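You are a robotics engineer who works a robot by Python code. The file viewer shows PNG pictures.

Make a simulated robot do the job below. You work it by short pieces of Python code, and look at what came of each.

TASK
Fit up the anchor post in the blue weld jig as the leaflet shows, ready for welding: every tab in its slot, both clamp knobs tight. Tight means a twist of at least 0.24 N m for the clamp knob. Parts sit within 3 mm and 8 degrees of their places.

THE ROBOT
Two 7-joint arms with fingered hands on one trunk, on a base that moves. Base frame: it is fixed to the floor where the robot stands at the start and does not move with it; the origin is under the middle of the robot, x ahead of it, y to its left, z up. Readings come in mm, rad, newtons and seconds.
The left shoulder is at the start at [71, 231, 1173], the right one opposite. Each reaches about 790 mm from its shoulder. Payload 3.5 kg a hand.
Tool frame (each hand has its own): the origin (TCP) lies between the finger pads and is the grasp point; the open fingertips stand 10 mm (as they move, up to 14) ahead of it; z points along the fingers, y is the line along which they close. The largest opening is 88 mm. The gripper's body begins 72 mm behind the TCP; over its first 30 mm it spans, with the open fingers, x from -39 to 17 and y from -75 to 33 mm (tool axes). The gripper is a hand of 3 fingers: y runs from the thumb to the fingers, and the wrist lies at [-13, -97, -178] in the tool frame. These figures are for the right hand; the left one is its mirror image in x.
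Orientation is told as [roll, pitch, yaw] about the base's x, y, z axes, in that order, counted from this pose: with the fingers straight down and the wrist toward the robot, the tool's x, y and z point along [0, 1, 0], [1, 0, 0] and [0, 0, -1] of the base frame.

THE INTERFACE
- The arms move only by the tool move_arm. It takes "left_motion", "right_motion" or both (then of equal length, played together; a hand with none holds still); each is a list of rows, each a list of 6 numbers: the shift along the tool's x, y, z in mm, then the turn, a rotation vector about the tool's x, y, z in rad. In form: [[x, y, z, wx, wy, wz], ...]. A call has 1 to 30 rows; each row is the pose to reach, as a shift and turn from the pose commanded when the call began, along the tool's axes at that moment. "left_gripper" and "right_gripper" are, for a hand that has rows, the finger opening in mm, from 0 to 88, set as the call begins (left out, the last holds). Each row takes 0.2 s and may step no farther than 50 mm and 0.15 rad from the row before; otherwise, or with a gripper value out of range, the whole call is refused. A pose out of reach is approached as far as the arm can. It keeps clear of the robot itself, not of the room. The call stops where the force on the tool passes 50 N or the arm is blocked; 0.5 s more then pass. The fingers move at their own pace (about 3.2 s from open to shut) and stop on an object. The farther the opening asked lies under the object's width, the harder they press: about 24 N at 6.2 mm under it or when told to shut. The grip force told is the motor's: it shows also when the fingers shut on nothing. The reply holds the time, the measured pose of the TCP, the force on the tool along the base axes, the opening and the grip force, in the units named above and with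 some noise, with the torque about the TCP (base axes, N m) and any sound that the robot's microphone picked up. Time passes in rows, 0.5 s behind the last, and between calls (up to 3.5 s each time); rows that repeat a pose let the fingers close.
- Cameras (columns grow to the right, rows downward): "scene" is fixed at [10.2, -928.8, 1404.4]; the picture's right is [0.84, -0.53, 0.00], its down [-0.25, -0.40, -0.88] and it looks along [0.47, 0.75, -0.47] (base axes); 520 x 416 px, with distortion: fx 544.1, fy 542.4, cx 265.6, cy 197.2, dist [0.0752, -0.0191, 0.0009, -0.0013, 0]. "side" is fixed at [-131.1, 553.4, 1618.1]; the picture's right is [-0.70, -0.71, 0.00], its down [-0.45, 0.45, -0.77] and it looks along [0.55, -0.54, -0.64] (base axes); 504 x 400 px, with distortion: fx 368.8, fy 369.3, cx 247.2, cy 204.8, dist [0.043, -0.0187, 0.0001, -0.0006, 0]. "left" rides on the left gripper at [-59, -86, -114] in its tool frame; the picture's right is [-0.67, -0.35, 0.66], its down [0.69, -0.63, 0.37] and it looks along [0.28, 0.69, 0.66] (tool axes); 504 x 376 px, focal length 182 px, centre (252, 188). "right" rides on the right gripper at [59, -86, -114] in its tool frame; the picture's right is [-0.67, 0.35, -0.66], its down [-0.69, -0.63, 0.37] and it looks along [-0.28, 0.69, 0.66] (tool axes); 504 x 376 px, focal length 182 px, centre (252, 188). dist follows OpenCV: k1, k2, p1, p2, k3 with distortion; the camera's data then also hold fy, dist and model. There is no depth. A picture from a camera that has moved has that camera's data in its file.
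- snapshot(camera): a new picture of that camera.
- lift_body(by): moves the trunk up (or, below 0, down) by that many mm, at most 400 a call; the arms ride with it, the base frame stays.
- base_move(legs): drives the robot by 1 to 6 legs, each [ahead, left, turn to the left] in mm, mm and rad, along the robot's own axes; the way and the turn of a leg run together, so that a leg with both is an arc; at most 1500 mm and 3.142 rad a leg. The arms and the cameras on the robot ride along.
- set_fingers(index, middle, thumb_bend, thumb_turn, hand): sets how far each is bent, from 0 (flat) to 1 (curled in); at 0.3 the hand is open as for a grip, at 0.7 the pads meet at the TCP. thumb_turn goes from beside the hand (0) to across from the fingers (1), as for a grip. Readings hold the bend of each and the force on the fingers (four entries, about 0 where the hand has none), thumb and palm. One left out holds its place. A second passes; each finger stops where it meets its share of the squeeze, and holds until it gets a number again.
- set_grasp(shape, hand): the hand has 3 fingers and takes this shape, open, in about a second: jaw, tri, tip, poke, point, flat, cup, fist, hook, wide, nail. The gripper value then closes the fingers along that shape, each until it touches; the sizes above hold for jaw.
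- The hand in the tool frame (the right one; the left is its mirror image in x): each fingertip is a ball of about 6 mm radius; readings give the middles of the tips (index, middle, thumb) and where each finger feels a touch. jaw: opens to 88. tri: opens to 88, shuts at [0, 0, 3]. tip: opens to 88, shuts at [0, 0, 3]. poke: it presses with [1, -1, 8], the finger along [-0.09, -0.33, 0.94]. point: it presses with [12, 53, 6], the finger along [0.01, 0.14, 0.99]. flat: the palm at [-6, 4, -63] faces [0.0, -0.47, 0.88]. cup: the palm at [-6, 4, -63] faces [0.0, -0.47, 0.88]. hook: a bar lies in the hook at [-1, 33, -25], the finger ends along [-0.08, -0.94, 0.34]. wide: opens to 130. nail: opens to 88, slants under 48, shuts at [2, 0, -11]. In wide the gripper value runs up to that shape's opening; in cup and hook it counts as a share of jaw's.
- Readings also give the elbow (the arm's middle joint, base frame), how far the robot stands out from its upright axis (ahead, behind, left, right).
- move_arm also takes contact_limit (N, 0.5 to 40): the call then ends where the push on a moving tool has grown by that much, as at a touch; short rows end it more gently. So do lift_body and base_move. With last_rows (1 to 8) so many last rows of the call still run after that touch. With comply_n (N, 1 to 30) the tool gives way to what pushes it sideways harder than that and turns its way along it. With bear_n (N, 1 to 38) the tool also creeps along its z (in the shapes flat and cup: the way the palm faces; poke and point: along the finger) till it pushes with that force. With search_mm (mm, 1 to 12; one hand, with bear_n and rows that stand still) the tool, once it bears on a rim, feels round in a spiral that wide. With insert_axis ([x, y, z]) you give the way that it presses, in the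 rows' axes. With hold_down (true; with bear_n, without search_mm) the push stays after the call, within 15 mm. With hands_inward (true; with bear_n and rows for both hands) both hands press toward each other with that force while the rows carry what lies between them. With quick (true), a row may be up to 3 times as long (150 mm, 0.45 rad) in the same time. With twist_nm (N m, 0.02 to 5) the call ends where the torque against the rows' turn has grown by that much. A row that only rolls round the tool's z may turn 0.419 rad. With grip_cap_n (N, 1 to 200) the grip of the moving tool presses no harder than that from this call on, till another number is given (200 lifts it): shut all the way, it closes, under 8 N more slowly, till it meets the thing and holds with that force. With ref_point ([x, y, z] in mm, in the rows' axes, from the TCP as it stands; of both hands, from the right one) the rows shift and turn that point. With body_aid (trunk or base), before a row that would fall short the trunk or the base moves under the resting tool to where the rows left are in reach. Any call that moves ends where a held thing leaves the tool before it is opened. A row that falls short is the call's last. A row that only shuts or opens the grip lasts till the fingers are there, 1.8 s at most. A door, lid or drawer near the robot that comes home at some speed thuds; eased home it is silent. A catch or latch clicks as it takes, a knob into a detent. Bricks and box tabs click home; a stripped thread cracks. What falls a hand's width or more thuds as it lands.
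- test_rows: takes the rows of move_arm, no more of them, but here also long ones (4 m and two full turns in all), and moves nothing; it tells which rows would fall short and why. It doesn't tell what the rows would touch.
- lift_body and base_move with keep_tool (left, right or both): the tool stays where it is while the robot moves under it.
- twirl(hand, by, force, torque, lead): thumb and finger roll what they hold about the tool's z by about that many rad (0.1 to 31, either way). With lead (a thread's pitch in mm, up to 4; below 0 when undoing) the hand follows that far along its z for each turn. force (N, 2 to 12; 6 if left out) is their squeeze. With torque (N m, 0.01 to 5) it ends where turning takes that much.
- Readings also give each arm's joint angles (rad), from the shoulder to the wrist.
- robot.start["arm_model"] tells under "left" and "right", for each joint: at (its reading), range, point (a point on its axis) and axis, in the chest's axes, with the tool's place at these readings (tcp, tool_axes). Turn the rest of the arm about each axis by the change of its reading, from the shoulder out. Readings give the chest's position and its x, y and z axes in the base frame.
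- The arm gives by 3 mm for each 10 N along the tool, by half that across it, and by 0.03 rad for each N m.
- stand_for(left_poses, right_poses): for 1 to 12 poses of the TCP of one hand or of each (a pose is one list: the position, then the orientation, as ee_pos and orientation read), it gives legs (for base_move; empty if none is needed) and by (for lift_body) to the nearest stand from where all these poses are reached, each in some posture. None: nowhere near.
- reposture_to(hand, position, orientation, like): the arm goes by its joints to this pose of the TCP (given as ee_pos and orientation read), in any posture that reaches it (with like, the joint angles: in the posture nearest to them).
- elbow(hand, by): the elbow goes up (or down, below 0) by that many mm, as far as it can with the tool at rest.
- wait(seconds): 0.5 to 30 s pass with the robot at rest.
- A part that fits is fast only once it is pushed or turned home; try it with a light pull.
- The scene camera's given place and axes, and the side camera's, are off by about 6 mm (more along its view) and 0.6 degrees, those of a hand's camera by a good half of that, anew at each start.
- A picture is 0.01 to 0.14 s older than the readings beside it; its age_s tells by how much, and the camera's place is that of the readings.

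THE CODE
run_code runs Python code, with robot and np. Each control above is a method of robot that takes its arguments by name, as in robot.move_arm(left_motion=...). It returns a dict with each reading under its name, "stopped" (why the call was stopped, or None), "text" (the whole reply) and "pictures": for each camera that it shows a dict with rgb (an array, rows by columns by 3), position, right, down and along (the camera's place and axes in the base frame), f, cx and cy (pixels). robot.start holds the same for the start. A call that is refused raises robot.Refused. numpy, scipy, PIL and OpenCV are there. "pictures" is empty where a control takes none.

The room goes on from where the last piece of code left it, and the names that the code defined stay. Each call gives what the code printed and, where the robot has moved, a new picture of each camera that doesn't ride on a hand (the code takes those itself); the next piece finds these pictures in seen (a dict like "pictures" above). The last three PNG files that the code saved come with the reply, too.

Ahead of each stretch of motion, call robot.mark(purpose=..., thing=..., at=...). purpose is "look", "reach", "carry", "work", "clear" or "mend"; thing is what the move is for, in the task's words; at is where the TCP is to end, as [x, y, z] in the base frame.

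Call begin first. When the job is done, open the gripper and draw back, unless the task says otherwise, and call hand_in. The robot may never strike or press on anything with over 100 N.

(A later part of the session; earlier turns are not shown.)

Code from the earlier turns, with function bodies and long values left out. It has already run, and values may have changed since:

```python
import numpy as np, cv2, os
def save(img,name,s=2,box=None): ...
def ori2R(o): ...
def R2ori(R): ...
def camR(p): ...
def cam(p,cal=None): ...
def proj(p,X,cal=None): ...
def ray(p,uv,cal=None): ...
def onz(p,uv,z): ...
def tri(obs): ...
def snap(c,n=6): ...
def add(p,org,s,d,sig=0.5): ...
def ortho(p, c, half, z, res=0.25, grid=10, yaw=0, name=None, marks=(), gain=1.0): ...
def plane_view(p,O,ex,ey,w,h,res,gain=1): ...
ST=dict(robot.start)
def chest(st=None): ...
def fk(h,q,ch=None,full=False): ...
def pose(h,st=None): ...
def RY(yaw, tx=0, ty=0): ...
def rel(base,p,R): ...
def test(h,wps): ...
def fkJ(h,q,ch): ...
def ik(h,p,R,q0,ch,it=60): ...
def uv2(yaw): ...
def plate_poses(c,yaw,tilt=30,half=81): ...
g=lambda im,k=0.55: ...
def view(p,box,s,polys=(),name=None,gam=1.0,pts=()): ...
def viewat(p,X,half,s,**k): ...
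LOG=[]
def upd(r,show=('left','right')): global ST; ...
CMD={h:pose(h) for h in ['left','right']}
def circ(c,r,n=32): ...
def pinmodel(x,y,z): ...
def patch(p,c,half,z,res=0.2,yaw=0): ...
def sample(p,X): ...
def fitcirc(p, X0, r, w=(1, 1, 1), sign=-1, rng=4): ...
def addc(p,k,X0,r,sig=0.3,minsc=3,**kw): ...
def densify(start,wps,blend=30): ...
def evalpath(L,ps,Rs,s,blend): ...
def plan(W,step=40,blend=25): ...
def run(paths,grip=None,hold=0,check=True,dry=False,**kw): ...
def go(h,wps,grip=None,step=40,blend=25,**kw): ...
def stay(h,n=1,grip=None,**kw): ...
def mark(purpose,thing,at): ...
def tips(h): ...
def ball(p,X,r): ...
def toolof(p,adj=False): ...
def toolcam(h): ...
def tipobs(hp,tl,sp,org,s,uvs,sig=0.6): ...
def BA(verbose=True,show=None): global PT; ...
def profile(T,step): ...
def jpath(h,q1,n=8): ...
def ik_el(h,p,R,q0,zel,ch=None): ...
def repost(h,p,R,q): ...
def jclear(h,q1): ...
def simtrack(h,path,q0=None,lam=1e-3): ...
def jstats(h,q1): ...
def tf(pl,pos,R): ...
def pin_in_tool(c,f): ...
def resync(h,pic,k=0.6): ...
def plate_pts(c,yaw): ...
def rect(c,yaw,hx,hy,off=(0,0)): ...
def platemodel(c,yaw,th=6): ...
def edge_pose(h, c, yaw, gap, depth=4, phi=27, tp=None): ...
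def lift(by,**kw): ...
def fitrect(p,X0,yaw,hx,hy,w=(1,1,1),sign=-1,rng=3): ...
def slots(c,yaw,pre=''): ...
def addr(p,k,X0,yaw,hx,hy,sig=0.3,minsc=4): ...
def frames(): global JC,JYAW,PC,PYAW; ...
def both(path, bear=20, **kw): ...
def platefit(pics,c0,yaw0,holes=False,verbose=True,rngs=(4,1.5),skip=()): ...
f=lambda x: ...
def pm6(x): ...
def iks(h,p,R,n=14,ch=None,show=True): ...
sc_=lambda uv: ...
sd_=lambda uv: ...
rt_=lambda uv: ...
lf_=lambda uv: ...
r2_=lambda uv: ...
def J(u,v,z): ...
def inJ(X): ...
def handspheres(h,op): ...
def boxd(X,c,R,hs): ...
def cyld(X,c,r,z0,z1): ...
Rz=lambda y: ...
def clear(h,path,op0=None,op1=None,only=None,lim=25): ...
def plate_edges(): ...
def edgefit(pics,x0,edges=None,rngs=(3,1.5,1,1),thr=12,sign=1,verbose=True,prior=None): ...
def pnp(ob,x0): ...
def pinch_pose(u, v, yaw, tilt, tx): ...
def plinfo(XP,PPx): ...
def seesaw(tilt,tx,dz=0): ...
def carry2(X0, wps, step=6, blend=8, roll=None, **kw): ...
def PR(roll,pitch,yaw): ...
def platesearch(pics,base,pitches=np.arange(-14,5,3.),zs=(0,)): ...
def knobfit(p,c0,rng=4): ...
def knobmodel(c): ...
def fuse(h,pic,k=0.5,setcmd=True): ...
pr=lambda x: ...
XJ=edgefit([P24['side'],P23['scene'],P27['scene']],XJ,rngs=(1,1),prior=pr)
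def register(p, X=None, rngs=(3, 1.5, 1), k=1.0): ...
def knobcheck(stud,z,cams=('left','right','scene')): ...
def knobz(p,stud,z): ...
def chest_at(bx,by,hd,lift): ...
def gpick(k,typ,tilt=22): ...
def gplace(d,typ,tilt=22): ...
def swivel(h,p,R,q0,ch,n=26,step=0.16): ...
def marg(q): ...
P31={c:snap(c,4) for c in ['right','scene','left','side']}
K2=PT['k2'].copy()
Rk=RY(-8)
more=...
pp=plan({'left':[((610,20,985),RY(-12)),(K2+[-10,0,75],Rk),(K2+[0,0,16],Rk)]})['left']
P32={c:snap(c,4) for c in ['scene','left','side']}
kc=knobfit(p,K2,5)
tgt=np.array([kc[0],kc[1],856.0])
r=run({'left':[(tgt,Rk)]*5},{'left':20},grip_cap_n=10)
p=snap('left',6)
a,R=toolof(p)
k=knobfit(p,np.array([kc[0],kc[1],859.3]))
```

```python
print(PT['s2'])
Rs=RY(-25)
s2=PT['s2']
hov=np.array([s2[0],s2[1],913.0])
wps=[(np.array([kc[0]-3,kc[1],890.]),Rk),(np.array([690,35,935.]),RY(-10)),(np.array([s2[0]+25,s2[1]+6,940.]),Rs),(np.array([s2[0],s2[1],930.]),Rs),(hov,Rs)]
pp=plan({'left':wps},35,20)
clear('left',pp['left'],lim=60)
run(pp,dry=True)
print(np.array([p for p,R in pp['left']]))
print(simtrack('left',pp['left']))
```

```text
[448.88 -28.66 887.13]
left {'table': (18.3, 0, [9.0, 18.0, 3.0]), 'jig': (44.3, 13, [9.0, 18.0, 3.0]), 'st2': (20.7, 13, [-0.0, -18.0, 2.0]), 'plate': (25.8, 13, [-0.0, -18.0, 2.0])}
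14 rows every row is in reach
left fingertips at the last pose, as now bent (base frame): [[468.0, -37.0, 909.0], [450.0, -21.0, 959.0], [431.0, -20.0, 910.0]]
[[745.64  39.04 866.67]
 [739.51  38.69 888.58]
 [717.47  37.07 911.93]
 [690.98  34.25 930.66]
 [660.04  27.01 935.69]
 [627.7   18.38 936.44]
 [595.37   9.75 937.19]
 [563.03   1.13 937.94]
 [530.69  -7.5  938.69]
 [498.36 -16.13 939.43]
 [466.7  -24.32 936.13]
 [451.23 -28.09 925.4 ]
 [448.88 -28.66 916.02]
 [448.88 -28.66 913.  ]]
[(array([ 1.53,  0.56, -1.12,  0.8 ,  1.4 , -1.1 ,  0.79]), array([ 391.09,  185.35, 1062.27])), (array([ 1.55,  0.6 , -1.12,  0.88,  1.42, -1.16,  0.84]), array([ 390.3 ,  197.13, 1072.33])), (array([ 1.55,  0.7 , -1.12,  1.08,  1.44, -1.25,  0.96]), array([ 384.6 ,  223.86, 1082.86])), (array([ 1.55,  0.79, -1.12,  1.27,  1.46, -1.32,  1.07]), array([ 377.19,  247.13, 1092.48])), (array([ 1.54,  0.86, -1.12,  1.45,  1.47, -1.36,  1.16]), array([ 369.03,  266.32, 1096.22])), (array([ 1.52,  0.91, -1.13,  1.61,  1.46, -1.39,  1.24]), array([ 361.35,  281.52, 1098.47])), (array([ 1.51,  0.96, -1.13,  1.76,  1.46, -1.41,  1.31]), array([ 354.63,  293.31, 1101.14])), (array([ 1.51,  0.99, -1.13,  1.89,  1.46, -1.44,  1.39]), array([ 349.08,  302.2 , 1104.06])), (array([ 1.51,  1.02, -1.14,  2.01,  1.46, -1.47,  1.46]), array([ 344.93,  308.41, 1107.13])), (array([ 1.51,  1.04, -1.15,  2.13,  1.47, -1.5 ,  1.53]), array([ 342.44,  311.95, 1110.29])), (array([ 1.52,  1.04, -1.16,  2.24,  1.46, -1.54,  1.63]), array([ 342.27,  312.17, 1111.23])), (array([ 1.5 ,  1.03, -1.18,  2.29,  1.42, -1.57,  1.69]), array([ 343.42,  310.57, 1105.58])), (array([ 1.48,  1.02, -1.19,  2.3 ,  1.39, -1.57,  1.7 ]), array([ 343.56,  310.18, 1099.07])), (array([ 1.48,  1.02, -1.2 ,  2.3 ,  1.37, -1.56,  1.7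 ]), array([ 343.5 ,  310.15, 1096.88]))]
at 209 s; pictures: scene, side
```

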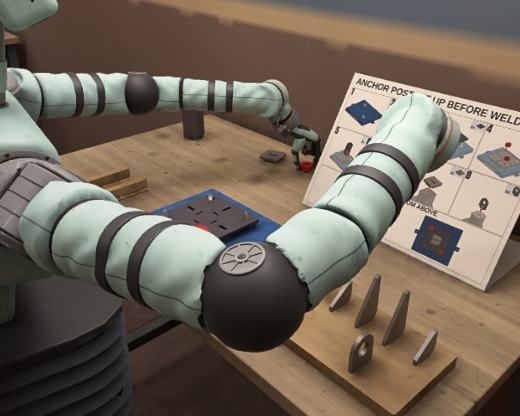

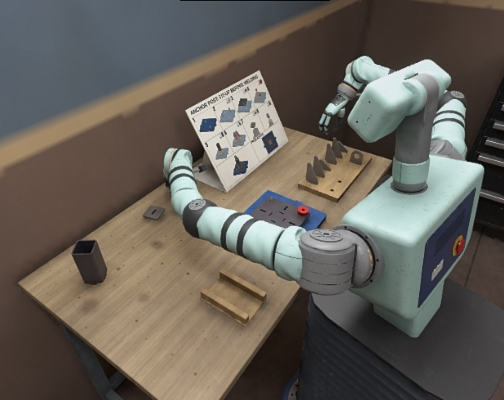

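```python
mark('carry','second clamp knob',[s2[0],s2[1],902])
r=run(pp)
kk,PK=knobcheck('s2',916.5)
```

```text
t 212.3 stopped: None {'left_touch': [[-0.2, 17.6, 2.6], None, [0.9, -15.9, 2.1]], "left joints allow a turn about the tool's z of": [2.443, -0.873]}
  left pos [449.0, -29.1, 912.8] ori [  0.06   0.   -24.81] F [-0.3, 0.1, -1.1] T [0.02, -0.03, 0.0] open 27.9 grip 10.4
     q [1.497, 1.025, -1.206, 2.309, 1.384, -1.566, 1.721] elbow [342.9, 309.8, 1102.2] tips [[1.0, 19.6, 3.3], [6.7, -1.8, -49.3], [0.1, -20.3, 2.1]] ff [8.2, 0.0, 0.0, 0.0, 8.1, 0.0]
   err left [ 0.12 -0.44 -0.2 ] [ 0.91 -0.42  3.33]
register left [-0.77  0.15  0.63] [ 0.   -0.05  0.04]
register right [ 0.68 -0.22 -0.46] [-0.01  0.06 -0.02]
knob top [449.95 -29.61 915.33] [-0.01 -0.03  0.04  0.11 -0.17 -0.  ] to stud [ -1.07   0.95 -28.2 ]
in tool [-0.75  0.14 -3.46]
at 212 s; pictures: scene, side, a.png, b.png, c.png
```

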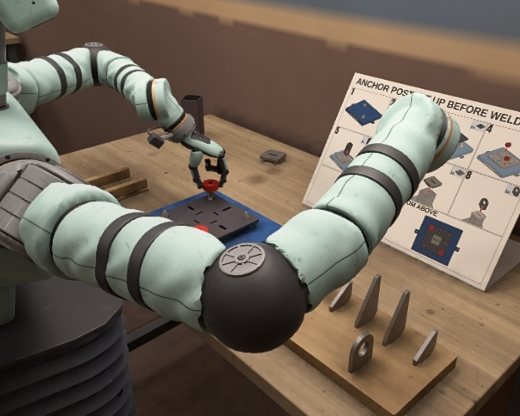

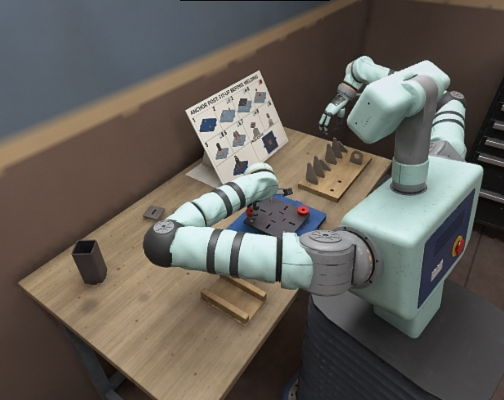

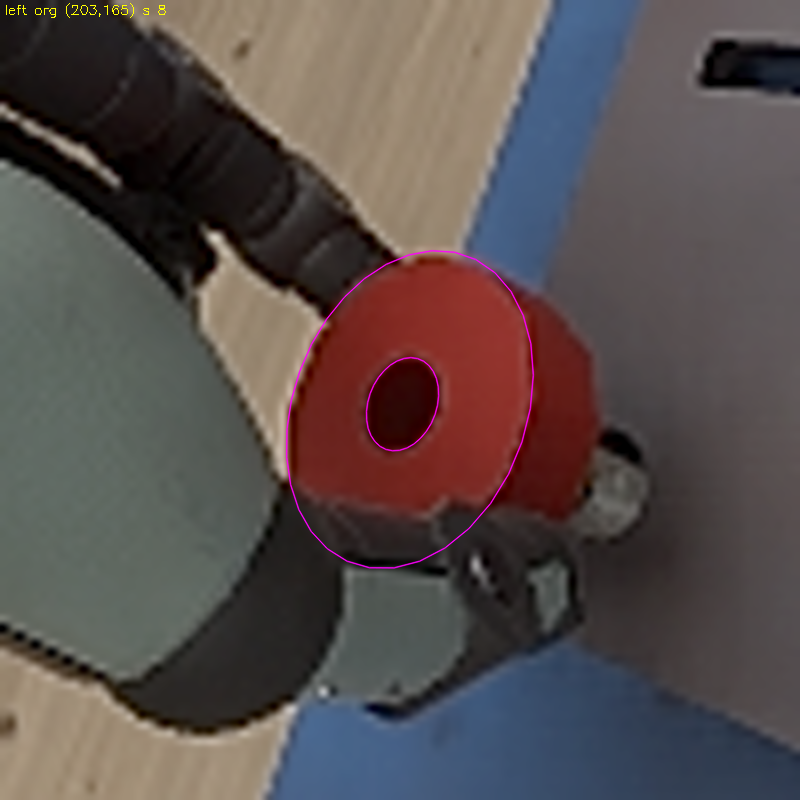

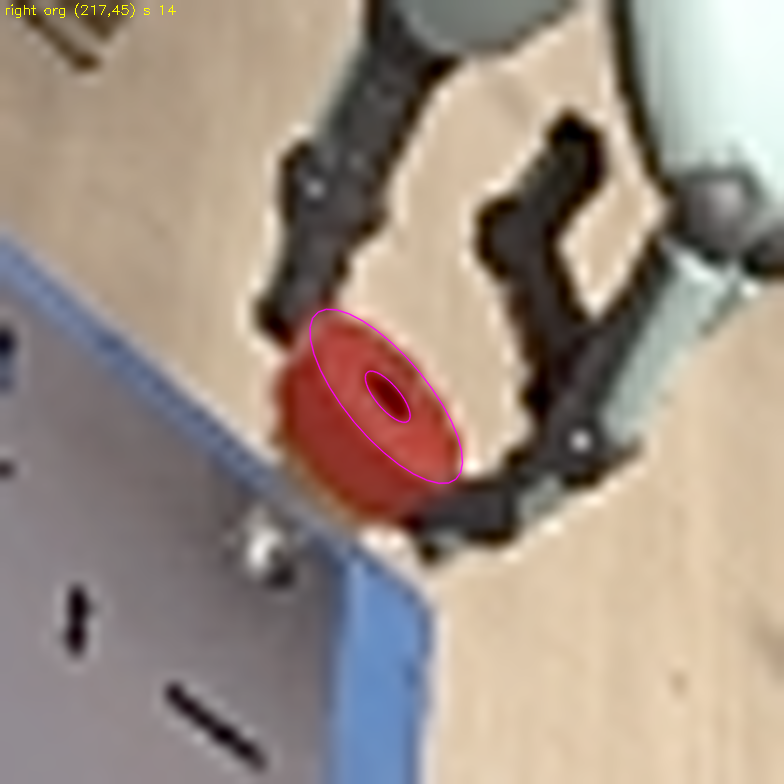

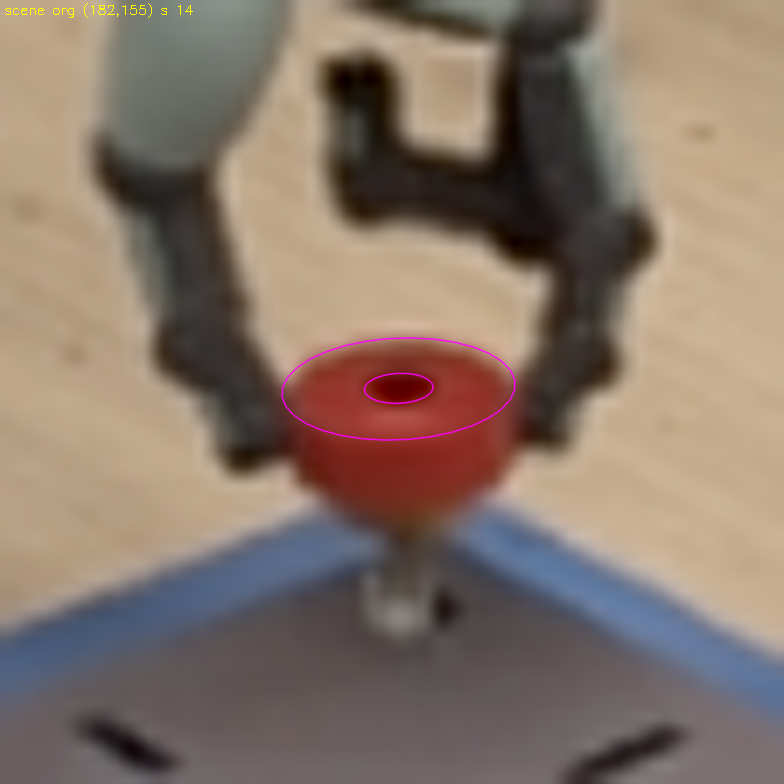

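```python
from PIL import Image
A=p['rgb'][185:250,225:295]; B=PK['left']['rgb'][185:250,225:295]
im=np.hstack([A,B]).astype(np.uint8)
Image.fromarray(im).resize((im.shape[1]*9,im.shape[0]*9),Image.BICUBIC).save('a.png')
viewat(PK['scene'],kk,28,14,polys=knobmodel(kk),name='b.png',gam=0.7)
viewat(PK['right'],kk,28,14,polys=knobmodel(kk),name='c.png',gam=0.7)
```

```text
at 212 s; pictures: a.png, b.png, c.png
```

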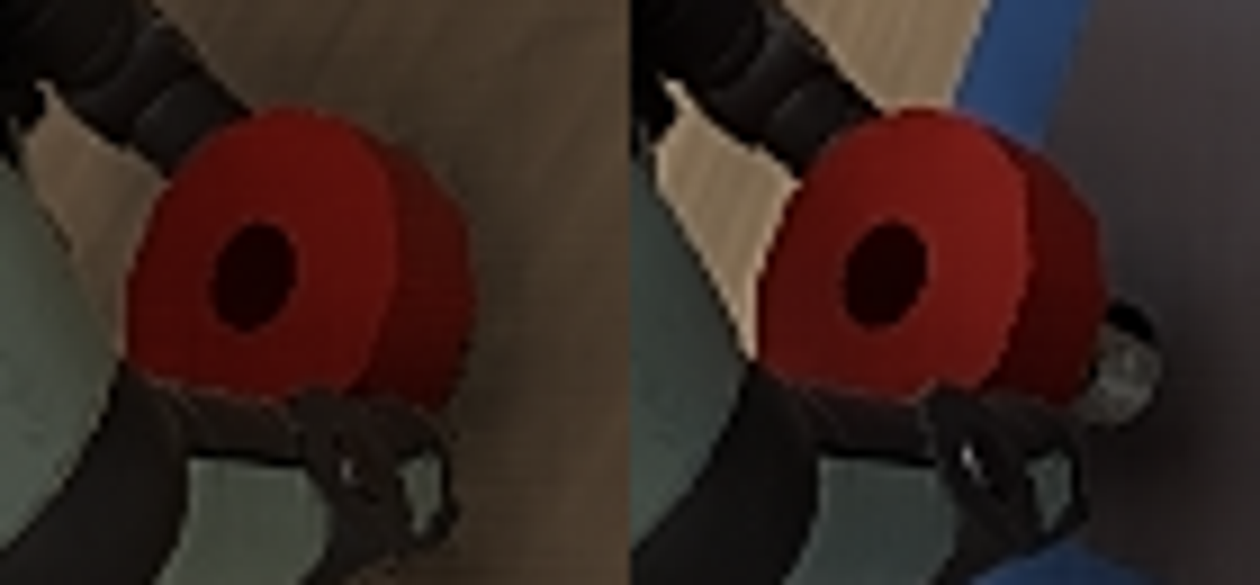

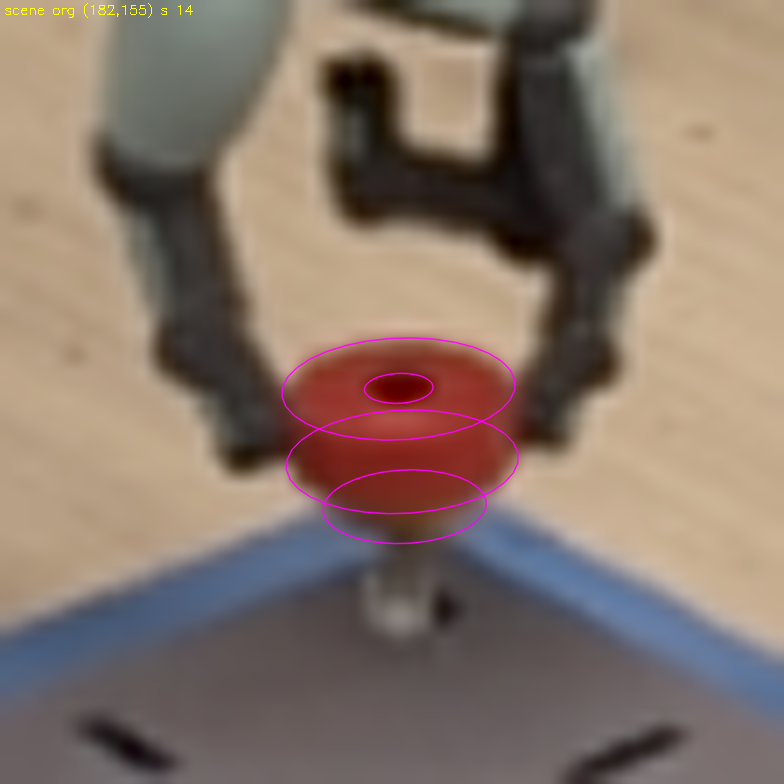

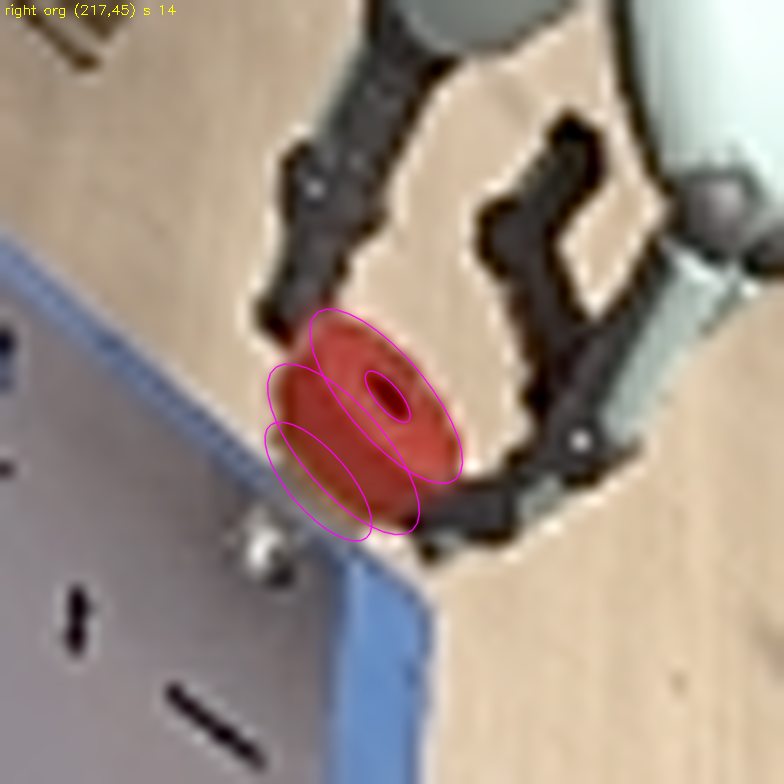

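```python
p0,R0=CMD['left']
c1=p0+np.array([-1.0,0.9,0])
path=[(c1+[0,0,-dz],R0) for dz in (3,6,8,9,10,11,12,13,14)]
r=run({'left':path},contact_limit=3)
kk,PK=knobcheck('s2',904.5)
```

```text
t 214.1 stopped: stopped in row 7 (left hand): the force on the tool changed by as much as was asked; the commanded pose now lies on the row's line, as far along as the tool got {'left_touch': [[-1.3, 17.4, 2.3], None, [0.8, -15.9, 2.6]], "left joints allow a turn about the tool's z of": [2.443, -0.873], 'stopped in row 7 (left hand)': "the force on the tool changed by as much as was asked; the commanded pose now lies on the row's line, as far along as the tool got"}
  left pos [448.2, -28.1, 901.7] ori [  0.06   0.   -24.81] F [-0.3, -0.2, -0.5] T [0.0, -0.02, -0.01] open 28.1 grip 10.3
     q [1.47, 1.018, -1.218, 2.311, 1.344, -1.559, 1.723] elbow [340.6, 312.2, 1094.3] tips [[1.0, 19.6, 3.3], [6.8, -1.0, -49.1], [0.4, -20.1, 2.3]] ff [8.3, 0.0, 0.0, 0.0, 8.4, 0.0]
register left [ 0.41 -0.11  0.37] [-0.08  0.01  0.01]
register right [ 0.65  0.1  -0.65] [-0.02  0.08 -0.03]
knob top [448.84 -28.38 904.63] [ 0.01  0.    0.05 -0.02  0.01  0.02] to stud [  0.04  -0.28 -17.51]
in tool [-0.54  0.01 -3.36]
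at 214 s; pictures: scene, side, a.png, b.png, c.png
```

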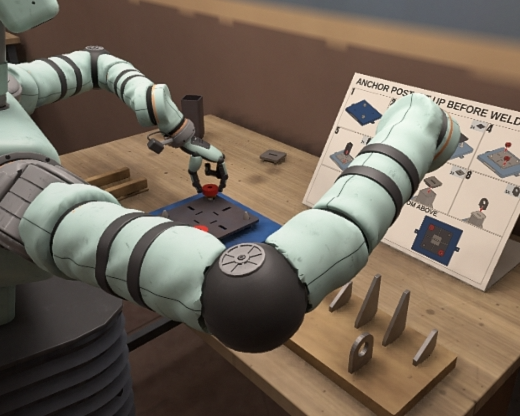

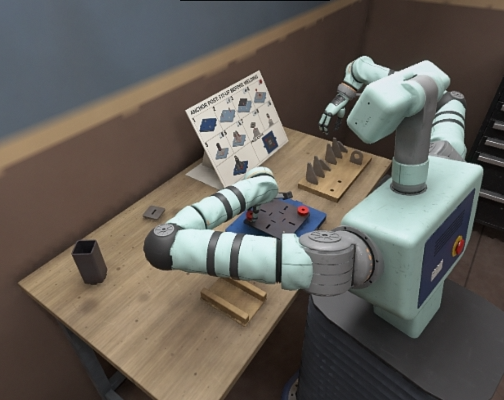

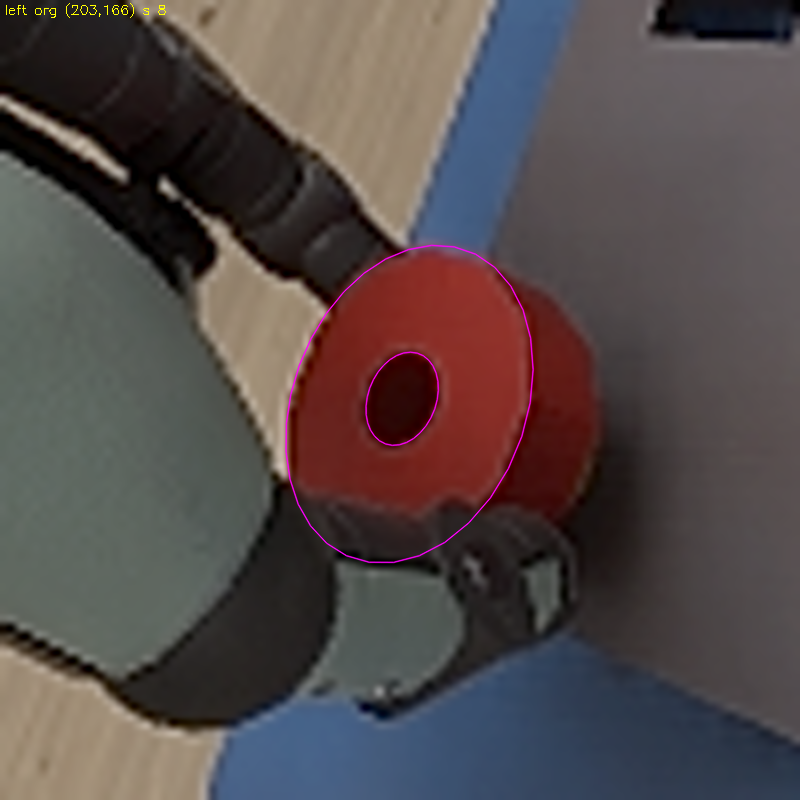

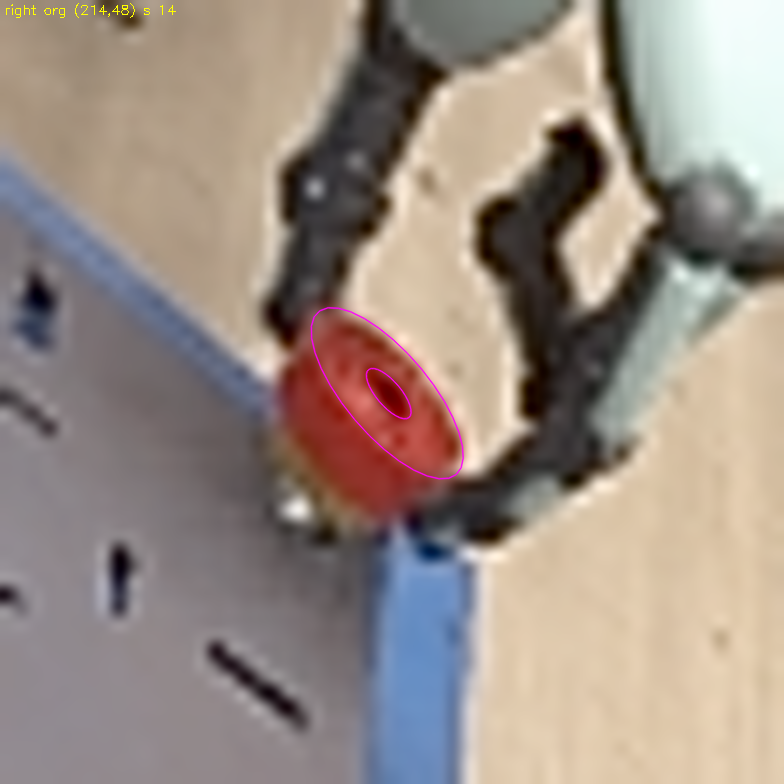

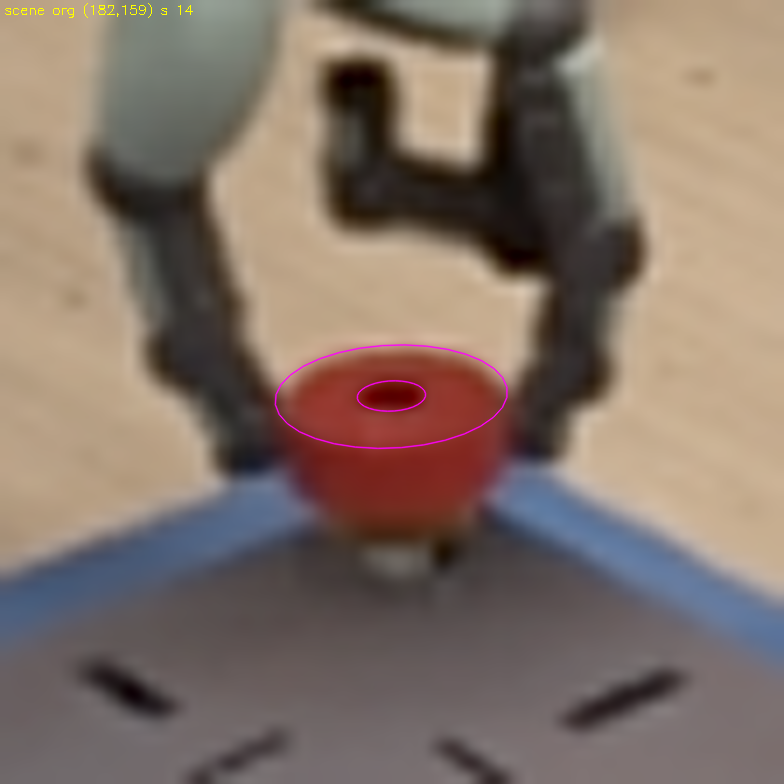

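```python
mark('work','second clamp knob',[s2[0],s2[1],893.5])
rows=[[0,0,0,0,0,0.1*i] for i in range(1,9)]
r=upd(robot.move_arm(left_motion=rows,bear_n=3),show=['left']); CMD['left']=pose('left')
kk,PK=knobcheck('s2',904.3)
```

```text
t 216.1 stopped: None {'left_touch': [[-0.2, 17.2, 2.8], None, [0.0, -15.9, 1.6]], "left joints allow a turn about the tool's z of": [1.571, -1.745]}
  left pos [449.0, -28.6, 900.3] ori [  0.17   0.17 -70.65] F [0.0, 0.0, 1.9] T [-0.06, -0.03, 0.05] open 29.3 grip 9.4
     q [1.372, 1.1, -1.114, 2.121, 1.73, -1.08, 0.384] elbow [319.5, 336.4, 1085.4] tips [[1.0, 19.6, 3.3], [6.8, -1.0, -49.1], [-0.4, -19.8, 2.8]] ff [9.1, 0.1, 0.1, 0.0, 8.7, 0.0]
register left [1.18 0.07 1.03] [0.   0.02 0.06]
register right [ 0.68 -0.02 -0.54] [-0.02  0.06 -0.03]
knob top [449.39 -28.52 904.17] [-0.1   0.07 -0.47 -0.29  0.28  0.05] to stud [ -0.51  -0.14 -17.04]
in tool [-0.52  0.51 -3.55]
at 216 s; pictures: scene, side, a.png, b.png, c.png
```

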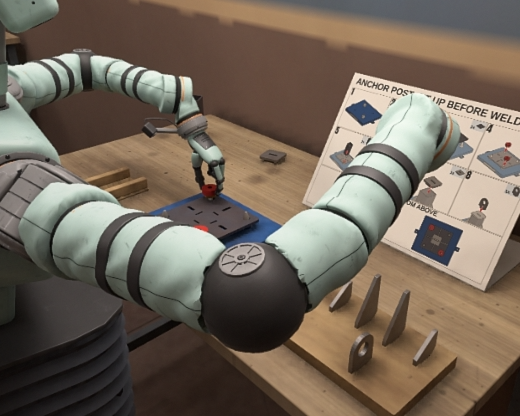

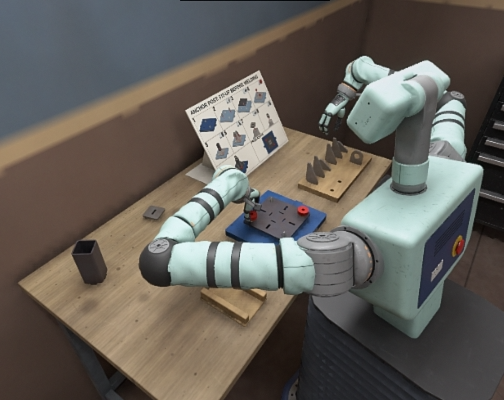

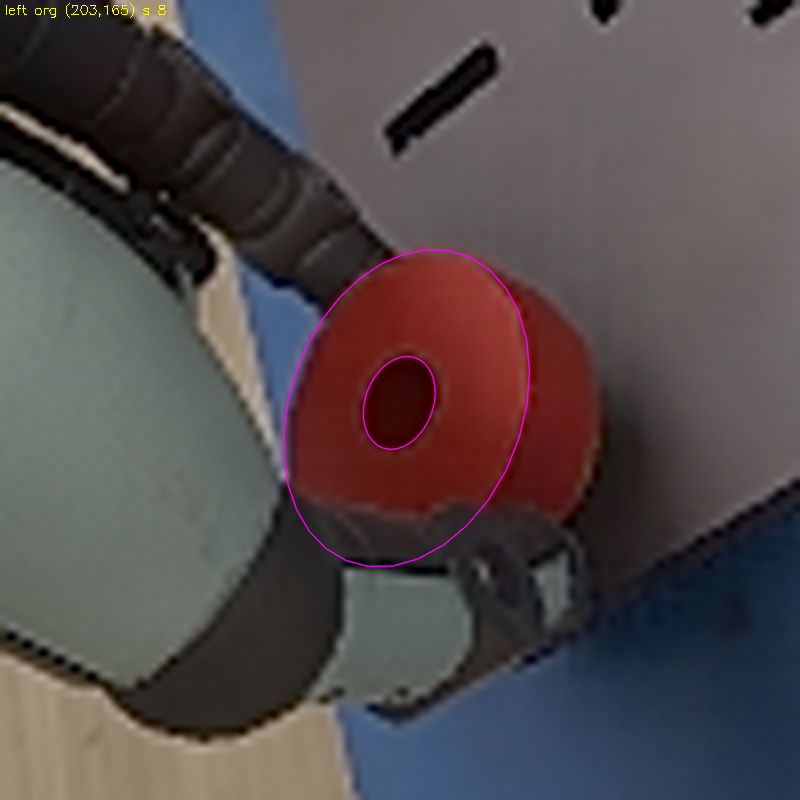

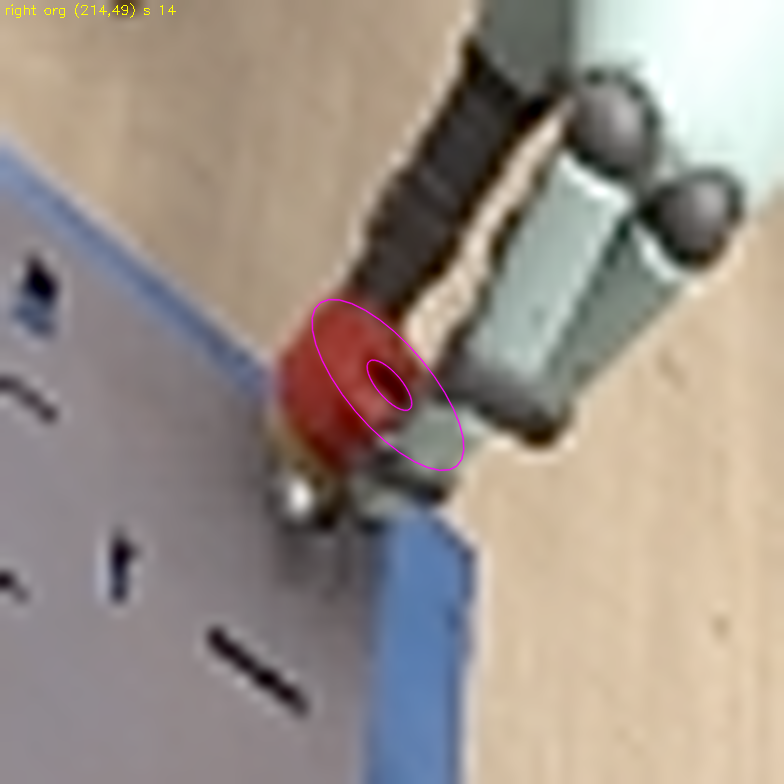

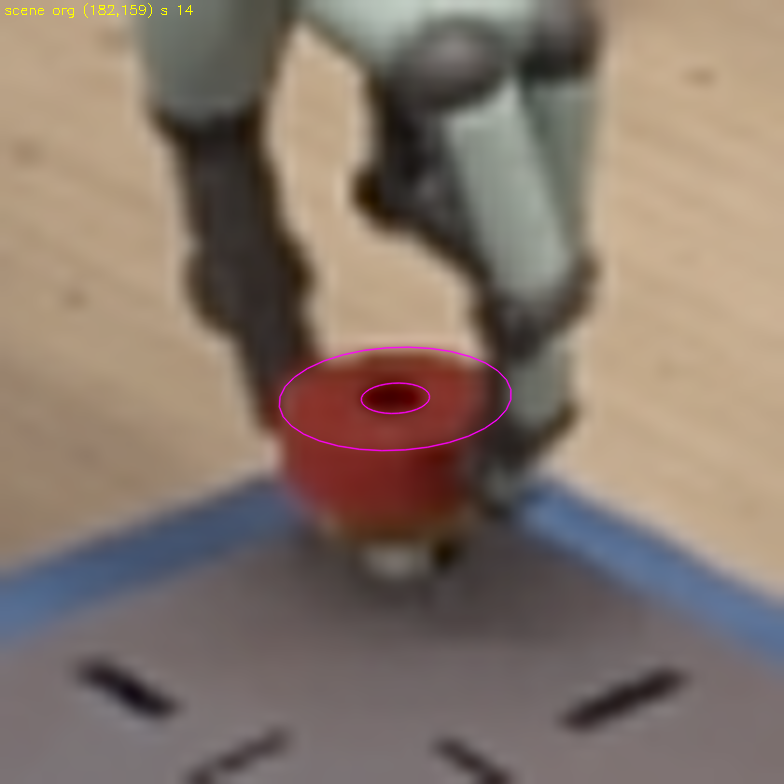

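```python
r=robot.twirl(hand='left',by=12,force=8,torque=0.35,lead=1.85); print(r['text'][:600]); upd(r,show=['left']); CMD['left']=pose('left')
kk,PK=knobcheck('s2',900.7)
```

```text
t: 256.0
left_ee_pos: [448.1, -27.2, 896.4]
left_orientation: [0.003, 0.005, -1.233]
left_force: [-0.4, -1.2, -0.2]
left_torque: [0.0, 0.0, 0.0]
left_opening: 37.2
left_grasp_force: 0.0
left_shape: tip
left_bend: [0.52, 0.96, 0.51, 1.0]
left_finger forces: [0.0, 0.1, 0.1, 0.0, 0.0, 0.0]
left_fingertips: [[-0.2, 24.8, 1.5], [7.6, -2.0, -44.3], [-1.0, -25.9, 1.5]]
left_joint angles: [1.363, 1.096, -1.117, 2.121, 1.717, -1.079, 0.386]
left_elbow: [323.6, 336.7, 1080.9]
right_ee_pos: [478.4, -441.8, 1009.0]
right_orientation: [-0.01, -0.001, 1.309]
right_force: [-0.3, 0.0, 1.2]
right_torque: [0.02
t 256.0 stopped: None {'fingers rolled': 11.99, 'strokes': 20}
  left pos [448.1, -27.2, 896.4] ori [  0.17   0.29 -70.65] F [-0.4, -1.2, -0.2] T [0.0, 0.0, 0.0] open 37.2 grip 0.0
     q [1.363, 1.096, -1.117, 2.121, 1.717, -1.079, 0.386] elbow [323.6, 336.7, 1080.9] tips [[-0.2, 24.8, 1.5], [7.6, -2.0, -44.3], [-1.0, -25.9, 1.5]] ff [0.0, 0.1, 0.1, 0.0, 0.0, 0.0]
register left [ 0.25 -0.16  1.6 ] [ 0.03 -0.01  0.01]
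register right [ 0.6   0.14 -0.7 ] [-0.04  0.09 -0.03]
knob top [448.9  -28.12 900.42] [ 0.09 -0.03  0.23  0.07 -0.02 -0.05] to stud [ -0.03  -0.54 -13.29]
in tool [-0.28  0.47 -4.08]
at 256 s; pictures: scene, side, a.png, b.png, c.png
```

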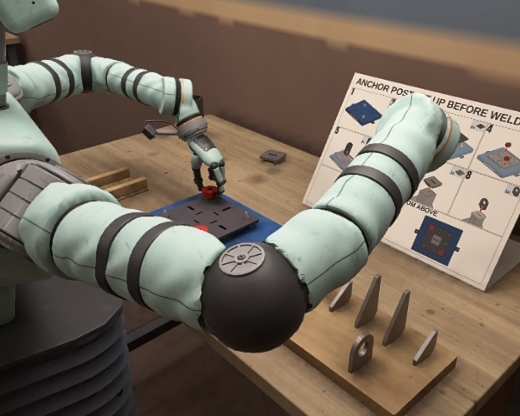

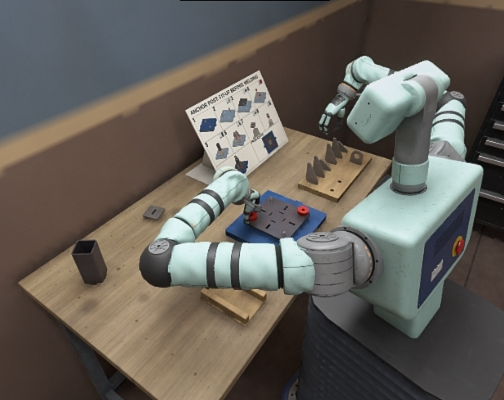

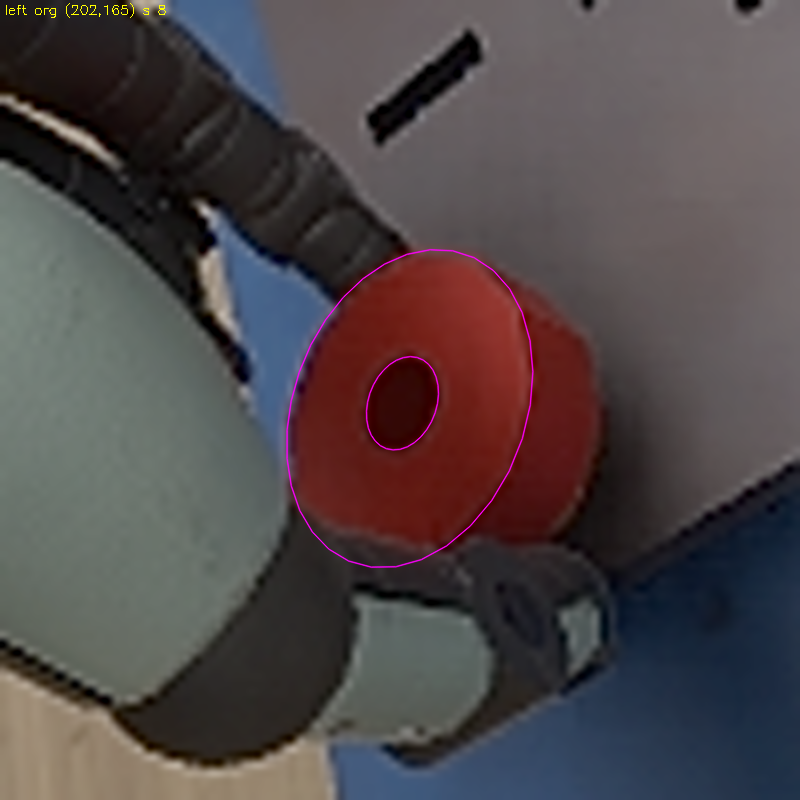

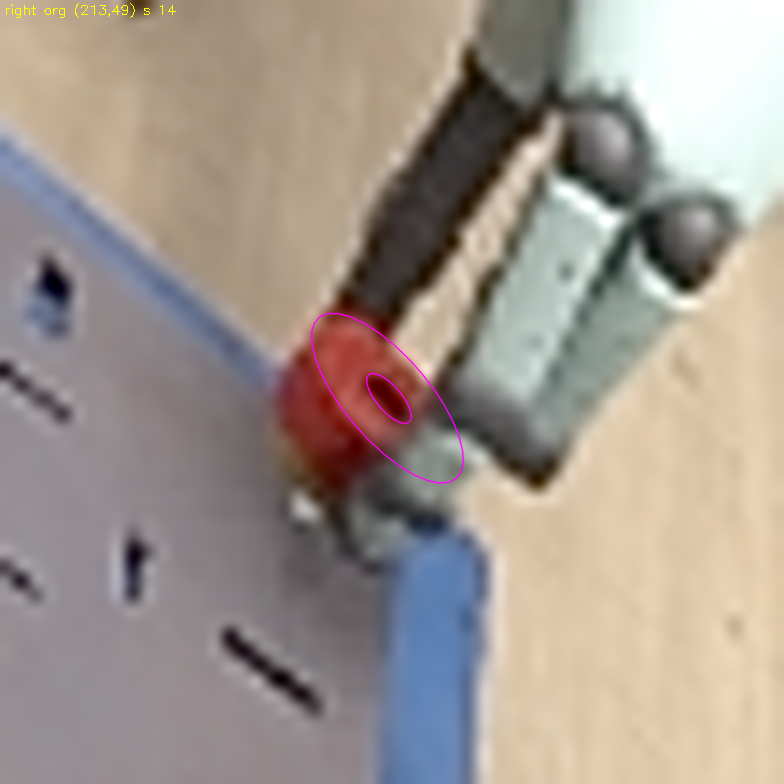

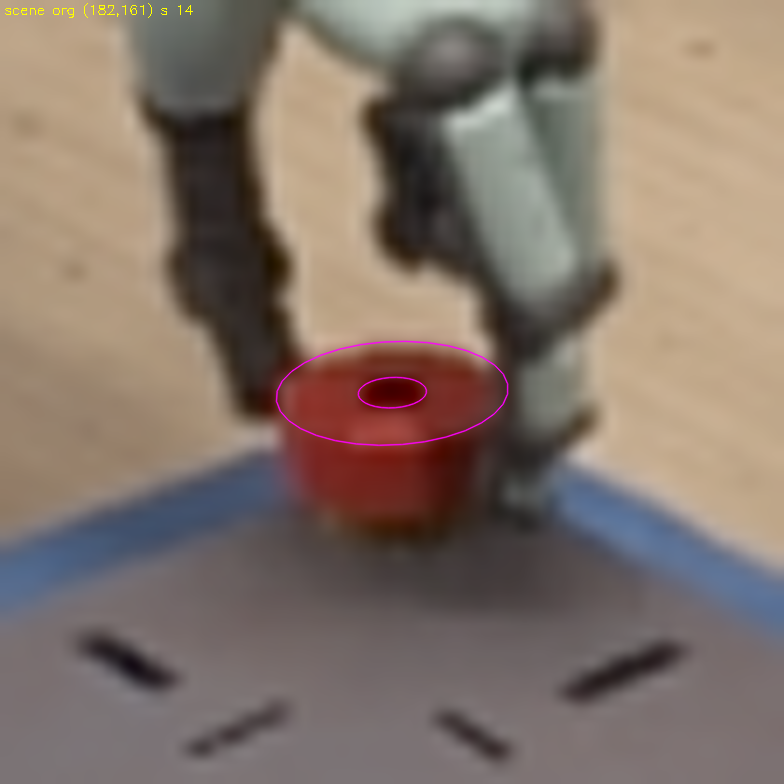

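```python
for L in LOG:
    if 'fingers rolled' in L: print(L['t'],L['stopped'],L['fingers rolled'],L['strokes'],L['left_ee_pos'],L['left_orientation'], L['text'][-300:])
r=robot.twirl(hand='left',by=13,force=8,torque=0.35,lead=1.75); print(r['text'][-500:]); upd(r,show=['left']); CMD['left']=pose('left')
kk,PK=knobcheck('s2',897)
```

```text
123.0 None 6.266 12 [357.8, -158.9, 898.1] [-0.002, -0.002, -1.758] 1191.7]
trunk travel left (down, up): [-328.0, 126.0]
robot x, y, heading: [-90.3, 4.0, -0.002]
stands out: [538.0, 231.0, 307.0, 568.0]
chest position: [-103.3, -2.2, 1252.7]
chest axes: [[0.9989, 0.0002, -0.0466], [-0.0001, 1.0, 0.0019], [0.0466, -0.0019, 0.9989]]
fingers rolled: 6.266
strokes: 12
187.2 None 17.942 30 [357.9, -158.9, 896.9] [0.001, -0.002, -0.702] 187.7]
trunk travel left (down, up): [-328.0, 126.0]
robot x, y, heading: [-90.2, 4.0, -0.002]
stands out: [514.0, 231.0, 303.0, 568.0]
chest position: [-105.6, -3.0, 1253.1]
chest axes: [[0.9989, 0.0002, -0.0461], [-0.0001, 1.0, 0.0019], [0.0461, -0.0019, 0.9989]]
fingers rolled: 17.942
strokes: 30
256.0 None 11.99 20 [448.1, -27.2, 896.4] [0.003, 0.005, -1.233] 8, 1124.3]
trunk travel left (down, up): [-178.0, 276.0]
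robot x, y, heading: [0.8, -98.2, -0.001]
stands out: [515.0, 260.0, 495.0, 583.0]
chest position: [36.8, -98.9, 1098.3]
chest axes: [[0.979, 0.0004, -0.2039], [-0.0003, 1.0, 0.0008], [0.2039, -0.0007, 0.979]]
fingers rolled: 11.99
strokes: 20
2.1], [-9.3, 18.6, 3.5], [0.0, -20.0, 1.5]]
right_joint angles: [0.925, 1.58, -0.447, 1.7, 2.663, -1.644, -0.412]
right_elbow: [193.3, -616.8, 1124.3]
trunk travel left (down, up): [-178.0, 276.0]
robot x, y, heading: [0.8, -98.2, -0.001]
stands out: [515.0, 260.0, 495.0, 583.0]
chest position: [36.8, -98.9, 1098.3]
chest axes: [[0.979, 0.0004, -0.204], [-0.0003, 1.0, 0.0008], [0.204, -0.0007, 0.979]]
fingers rolled: 12.706
strokes: 23
stopped: the twist at the wrist rose to the torque asked for
t 315.8 stopped: the twist at the wrist rose to the torque asked for {'fingers rolled': 12.706, 'strokes': 23}
  left pos [448.3, -28.4, 896.2] ori [ -0.17   0.23 -70.53] F [0.8, 0.8, 0.5] T [0.0, 0.02, 0.01] open 53.0 grip 0.2
     q [1.363, 1.096, -1.121, 2.115, 1.723, -1.075, 0.384] elbow [323.6, 336.7, 1080.9] tips [[-0.3, 31.3, 3.7], [6.7, -3.4, -40.0], [-0.4, -32.7, 2.5]] ff [0.1, 0.0, 0.0, 0.0, 0.0, 0.0]
register left [0.8  0.7  1.44] [-0.    0.02  0.01]
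register right [ 0.59 -0.03 -0.59] [-0.01  0.05  0.  ]
knob top [448.84 -28.22 897.05] [ 0.09 -0.03  0.16  0.12 -0.03 -0.12] to stud [ 0.03 -0.44 -9.93]
in tool [-0.76  0.48 -1.96]
at 316 s; pictures: scene, side, a.png, b.png, c.png
```

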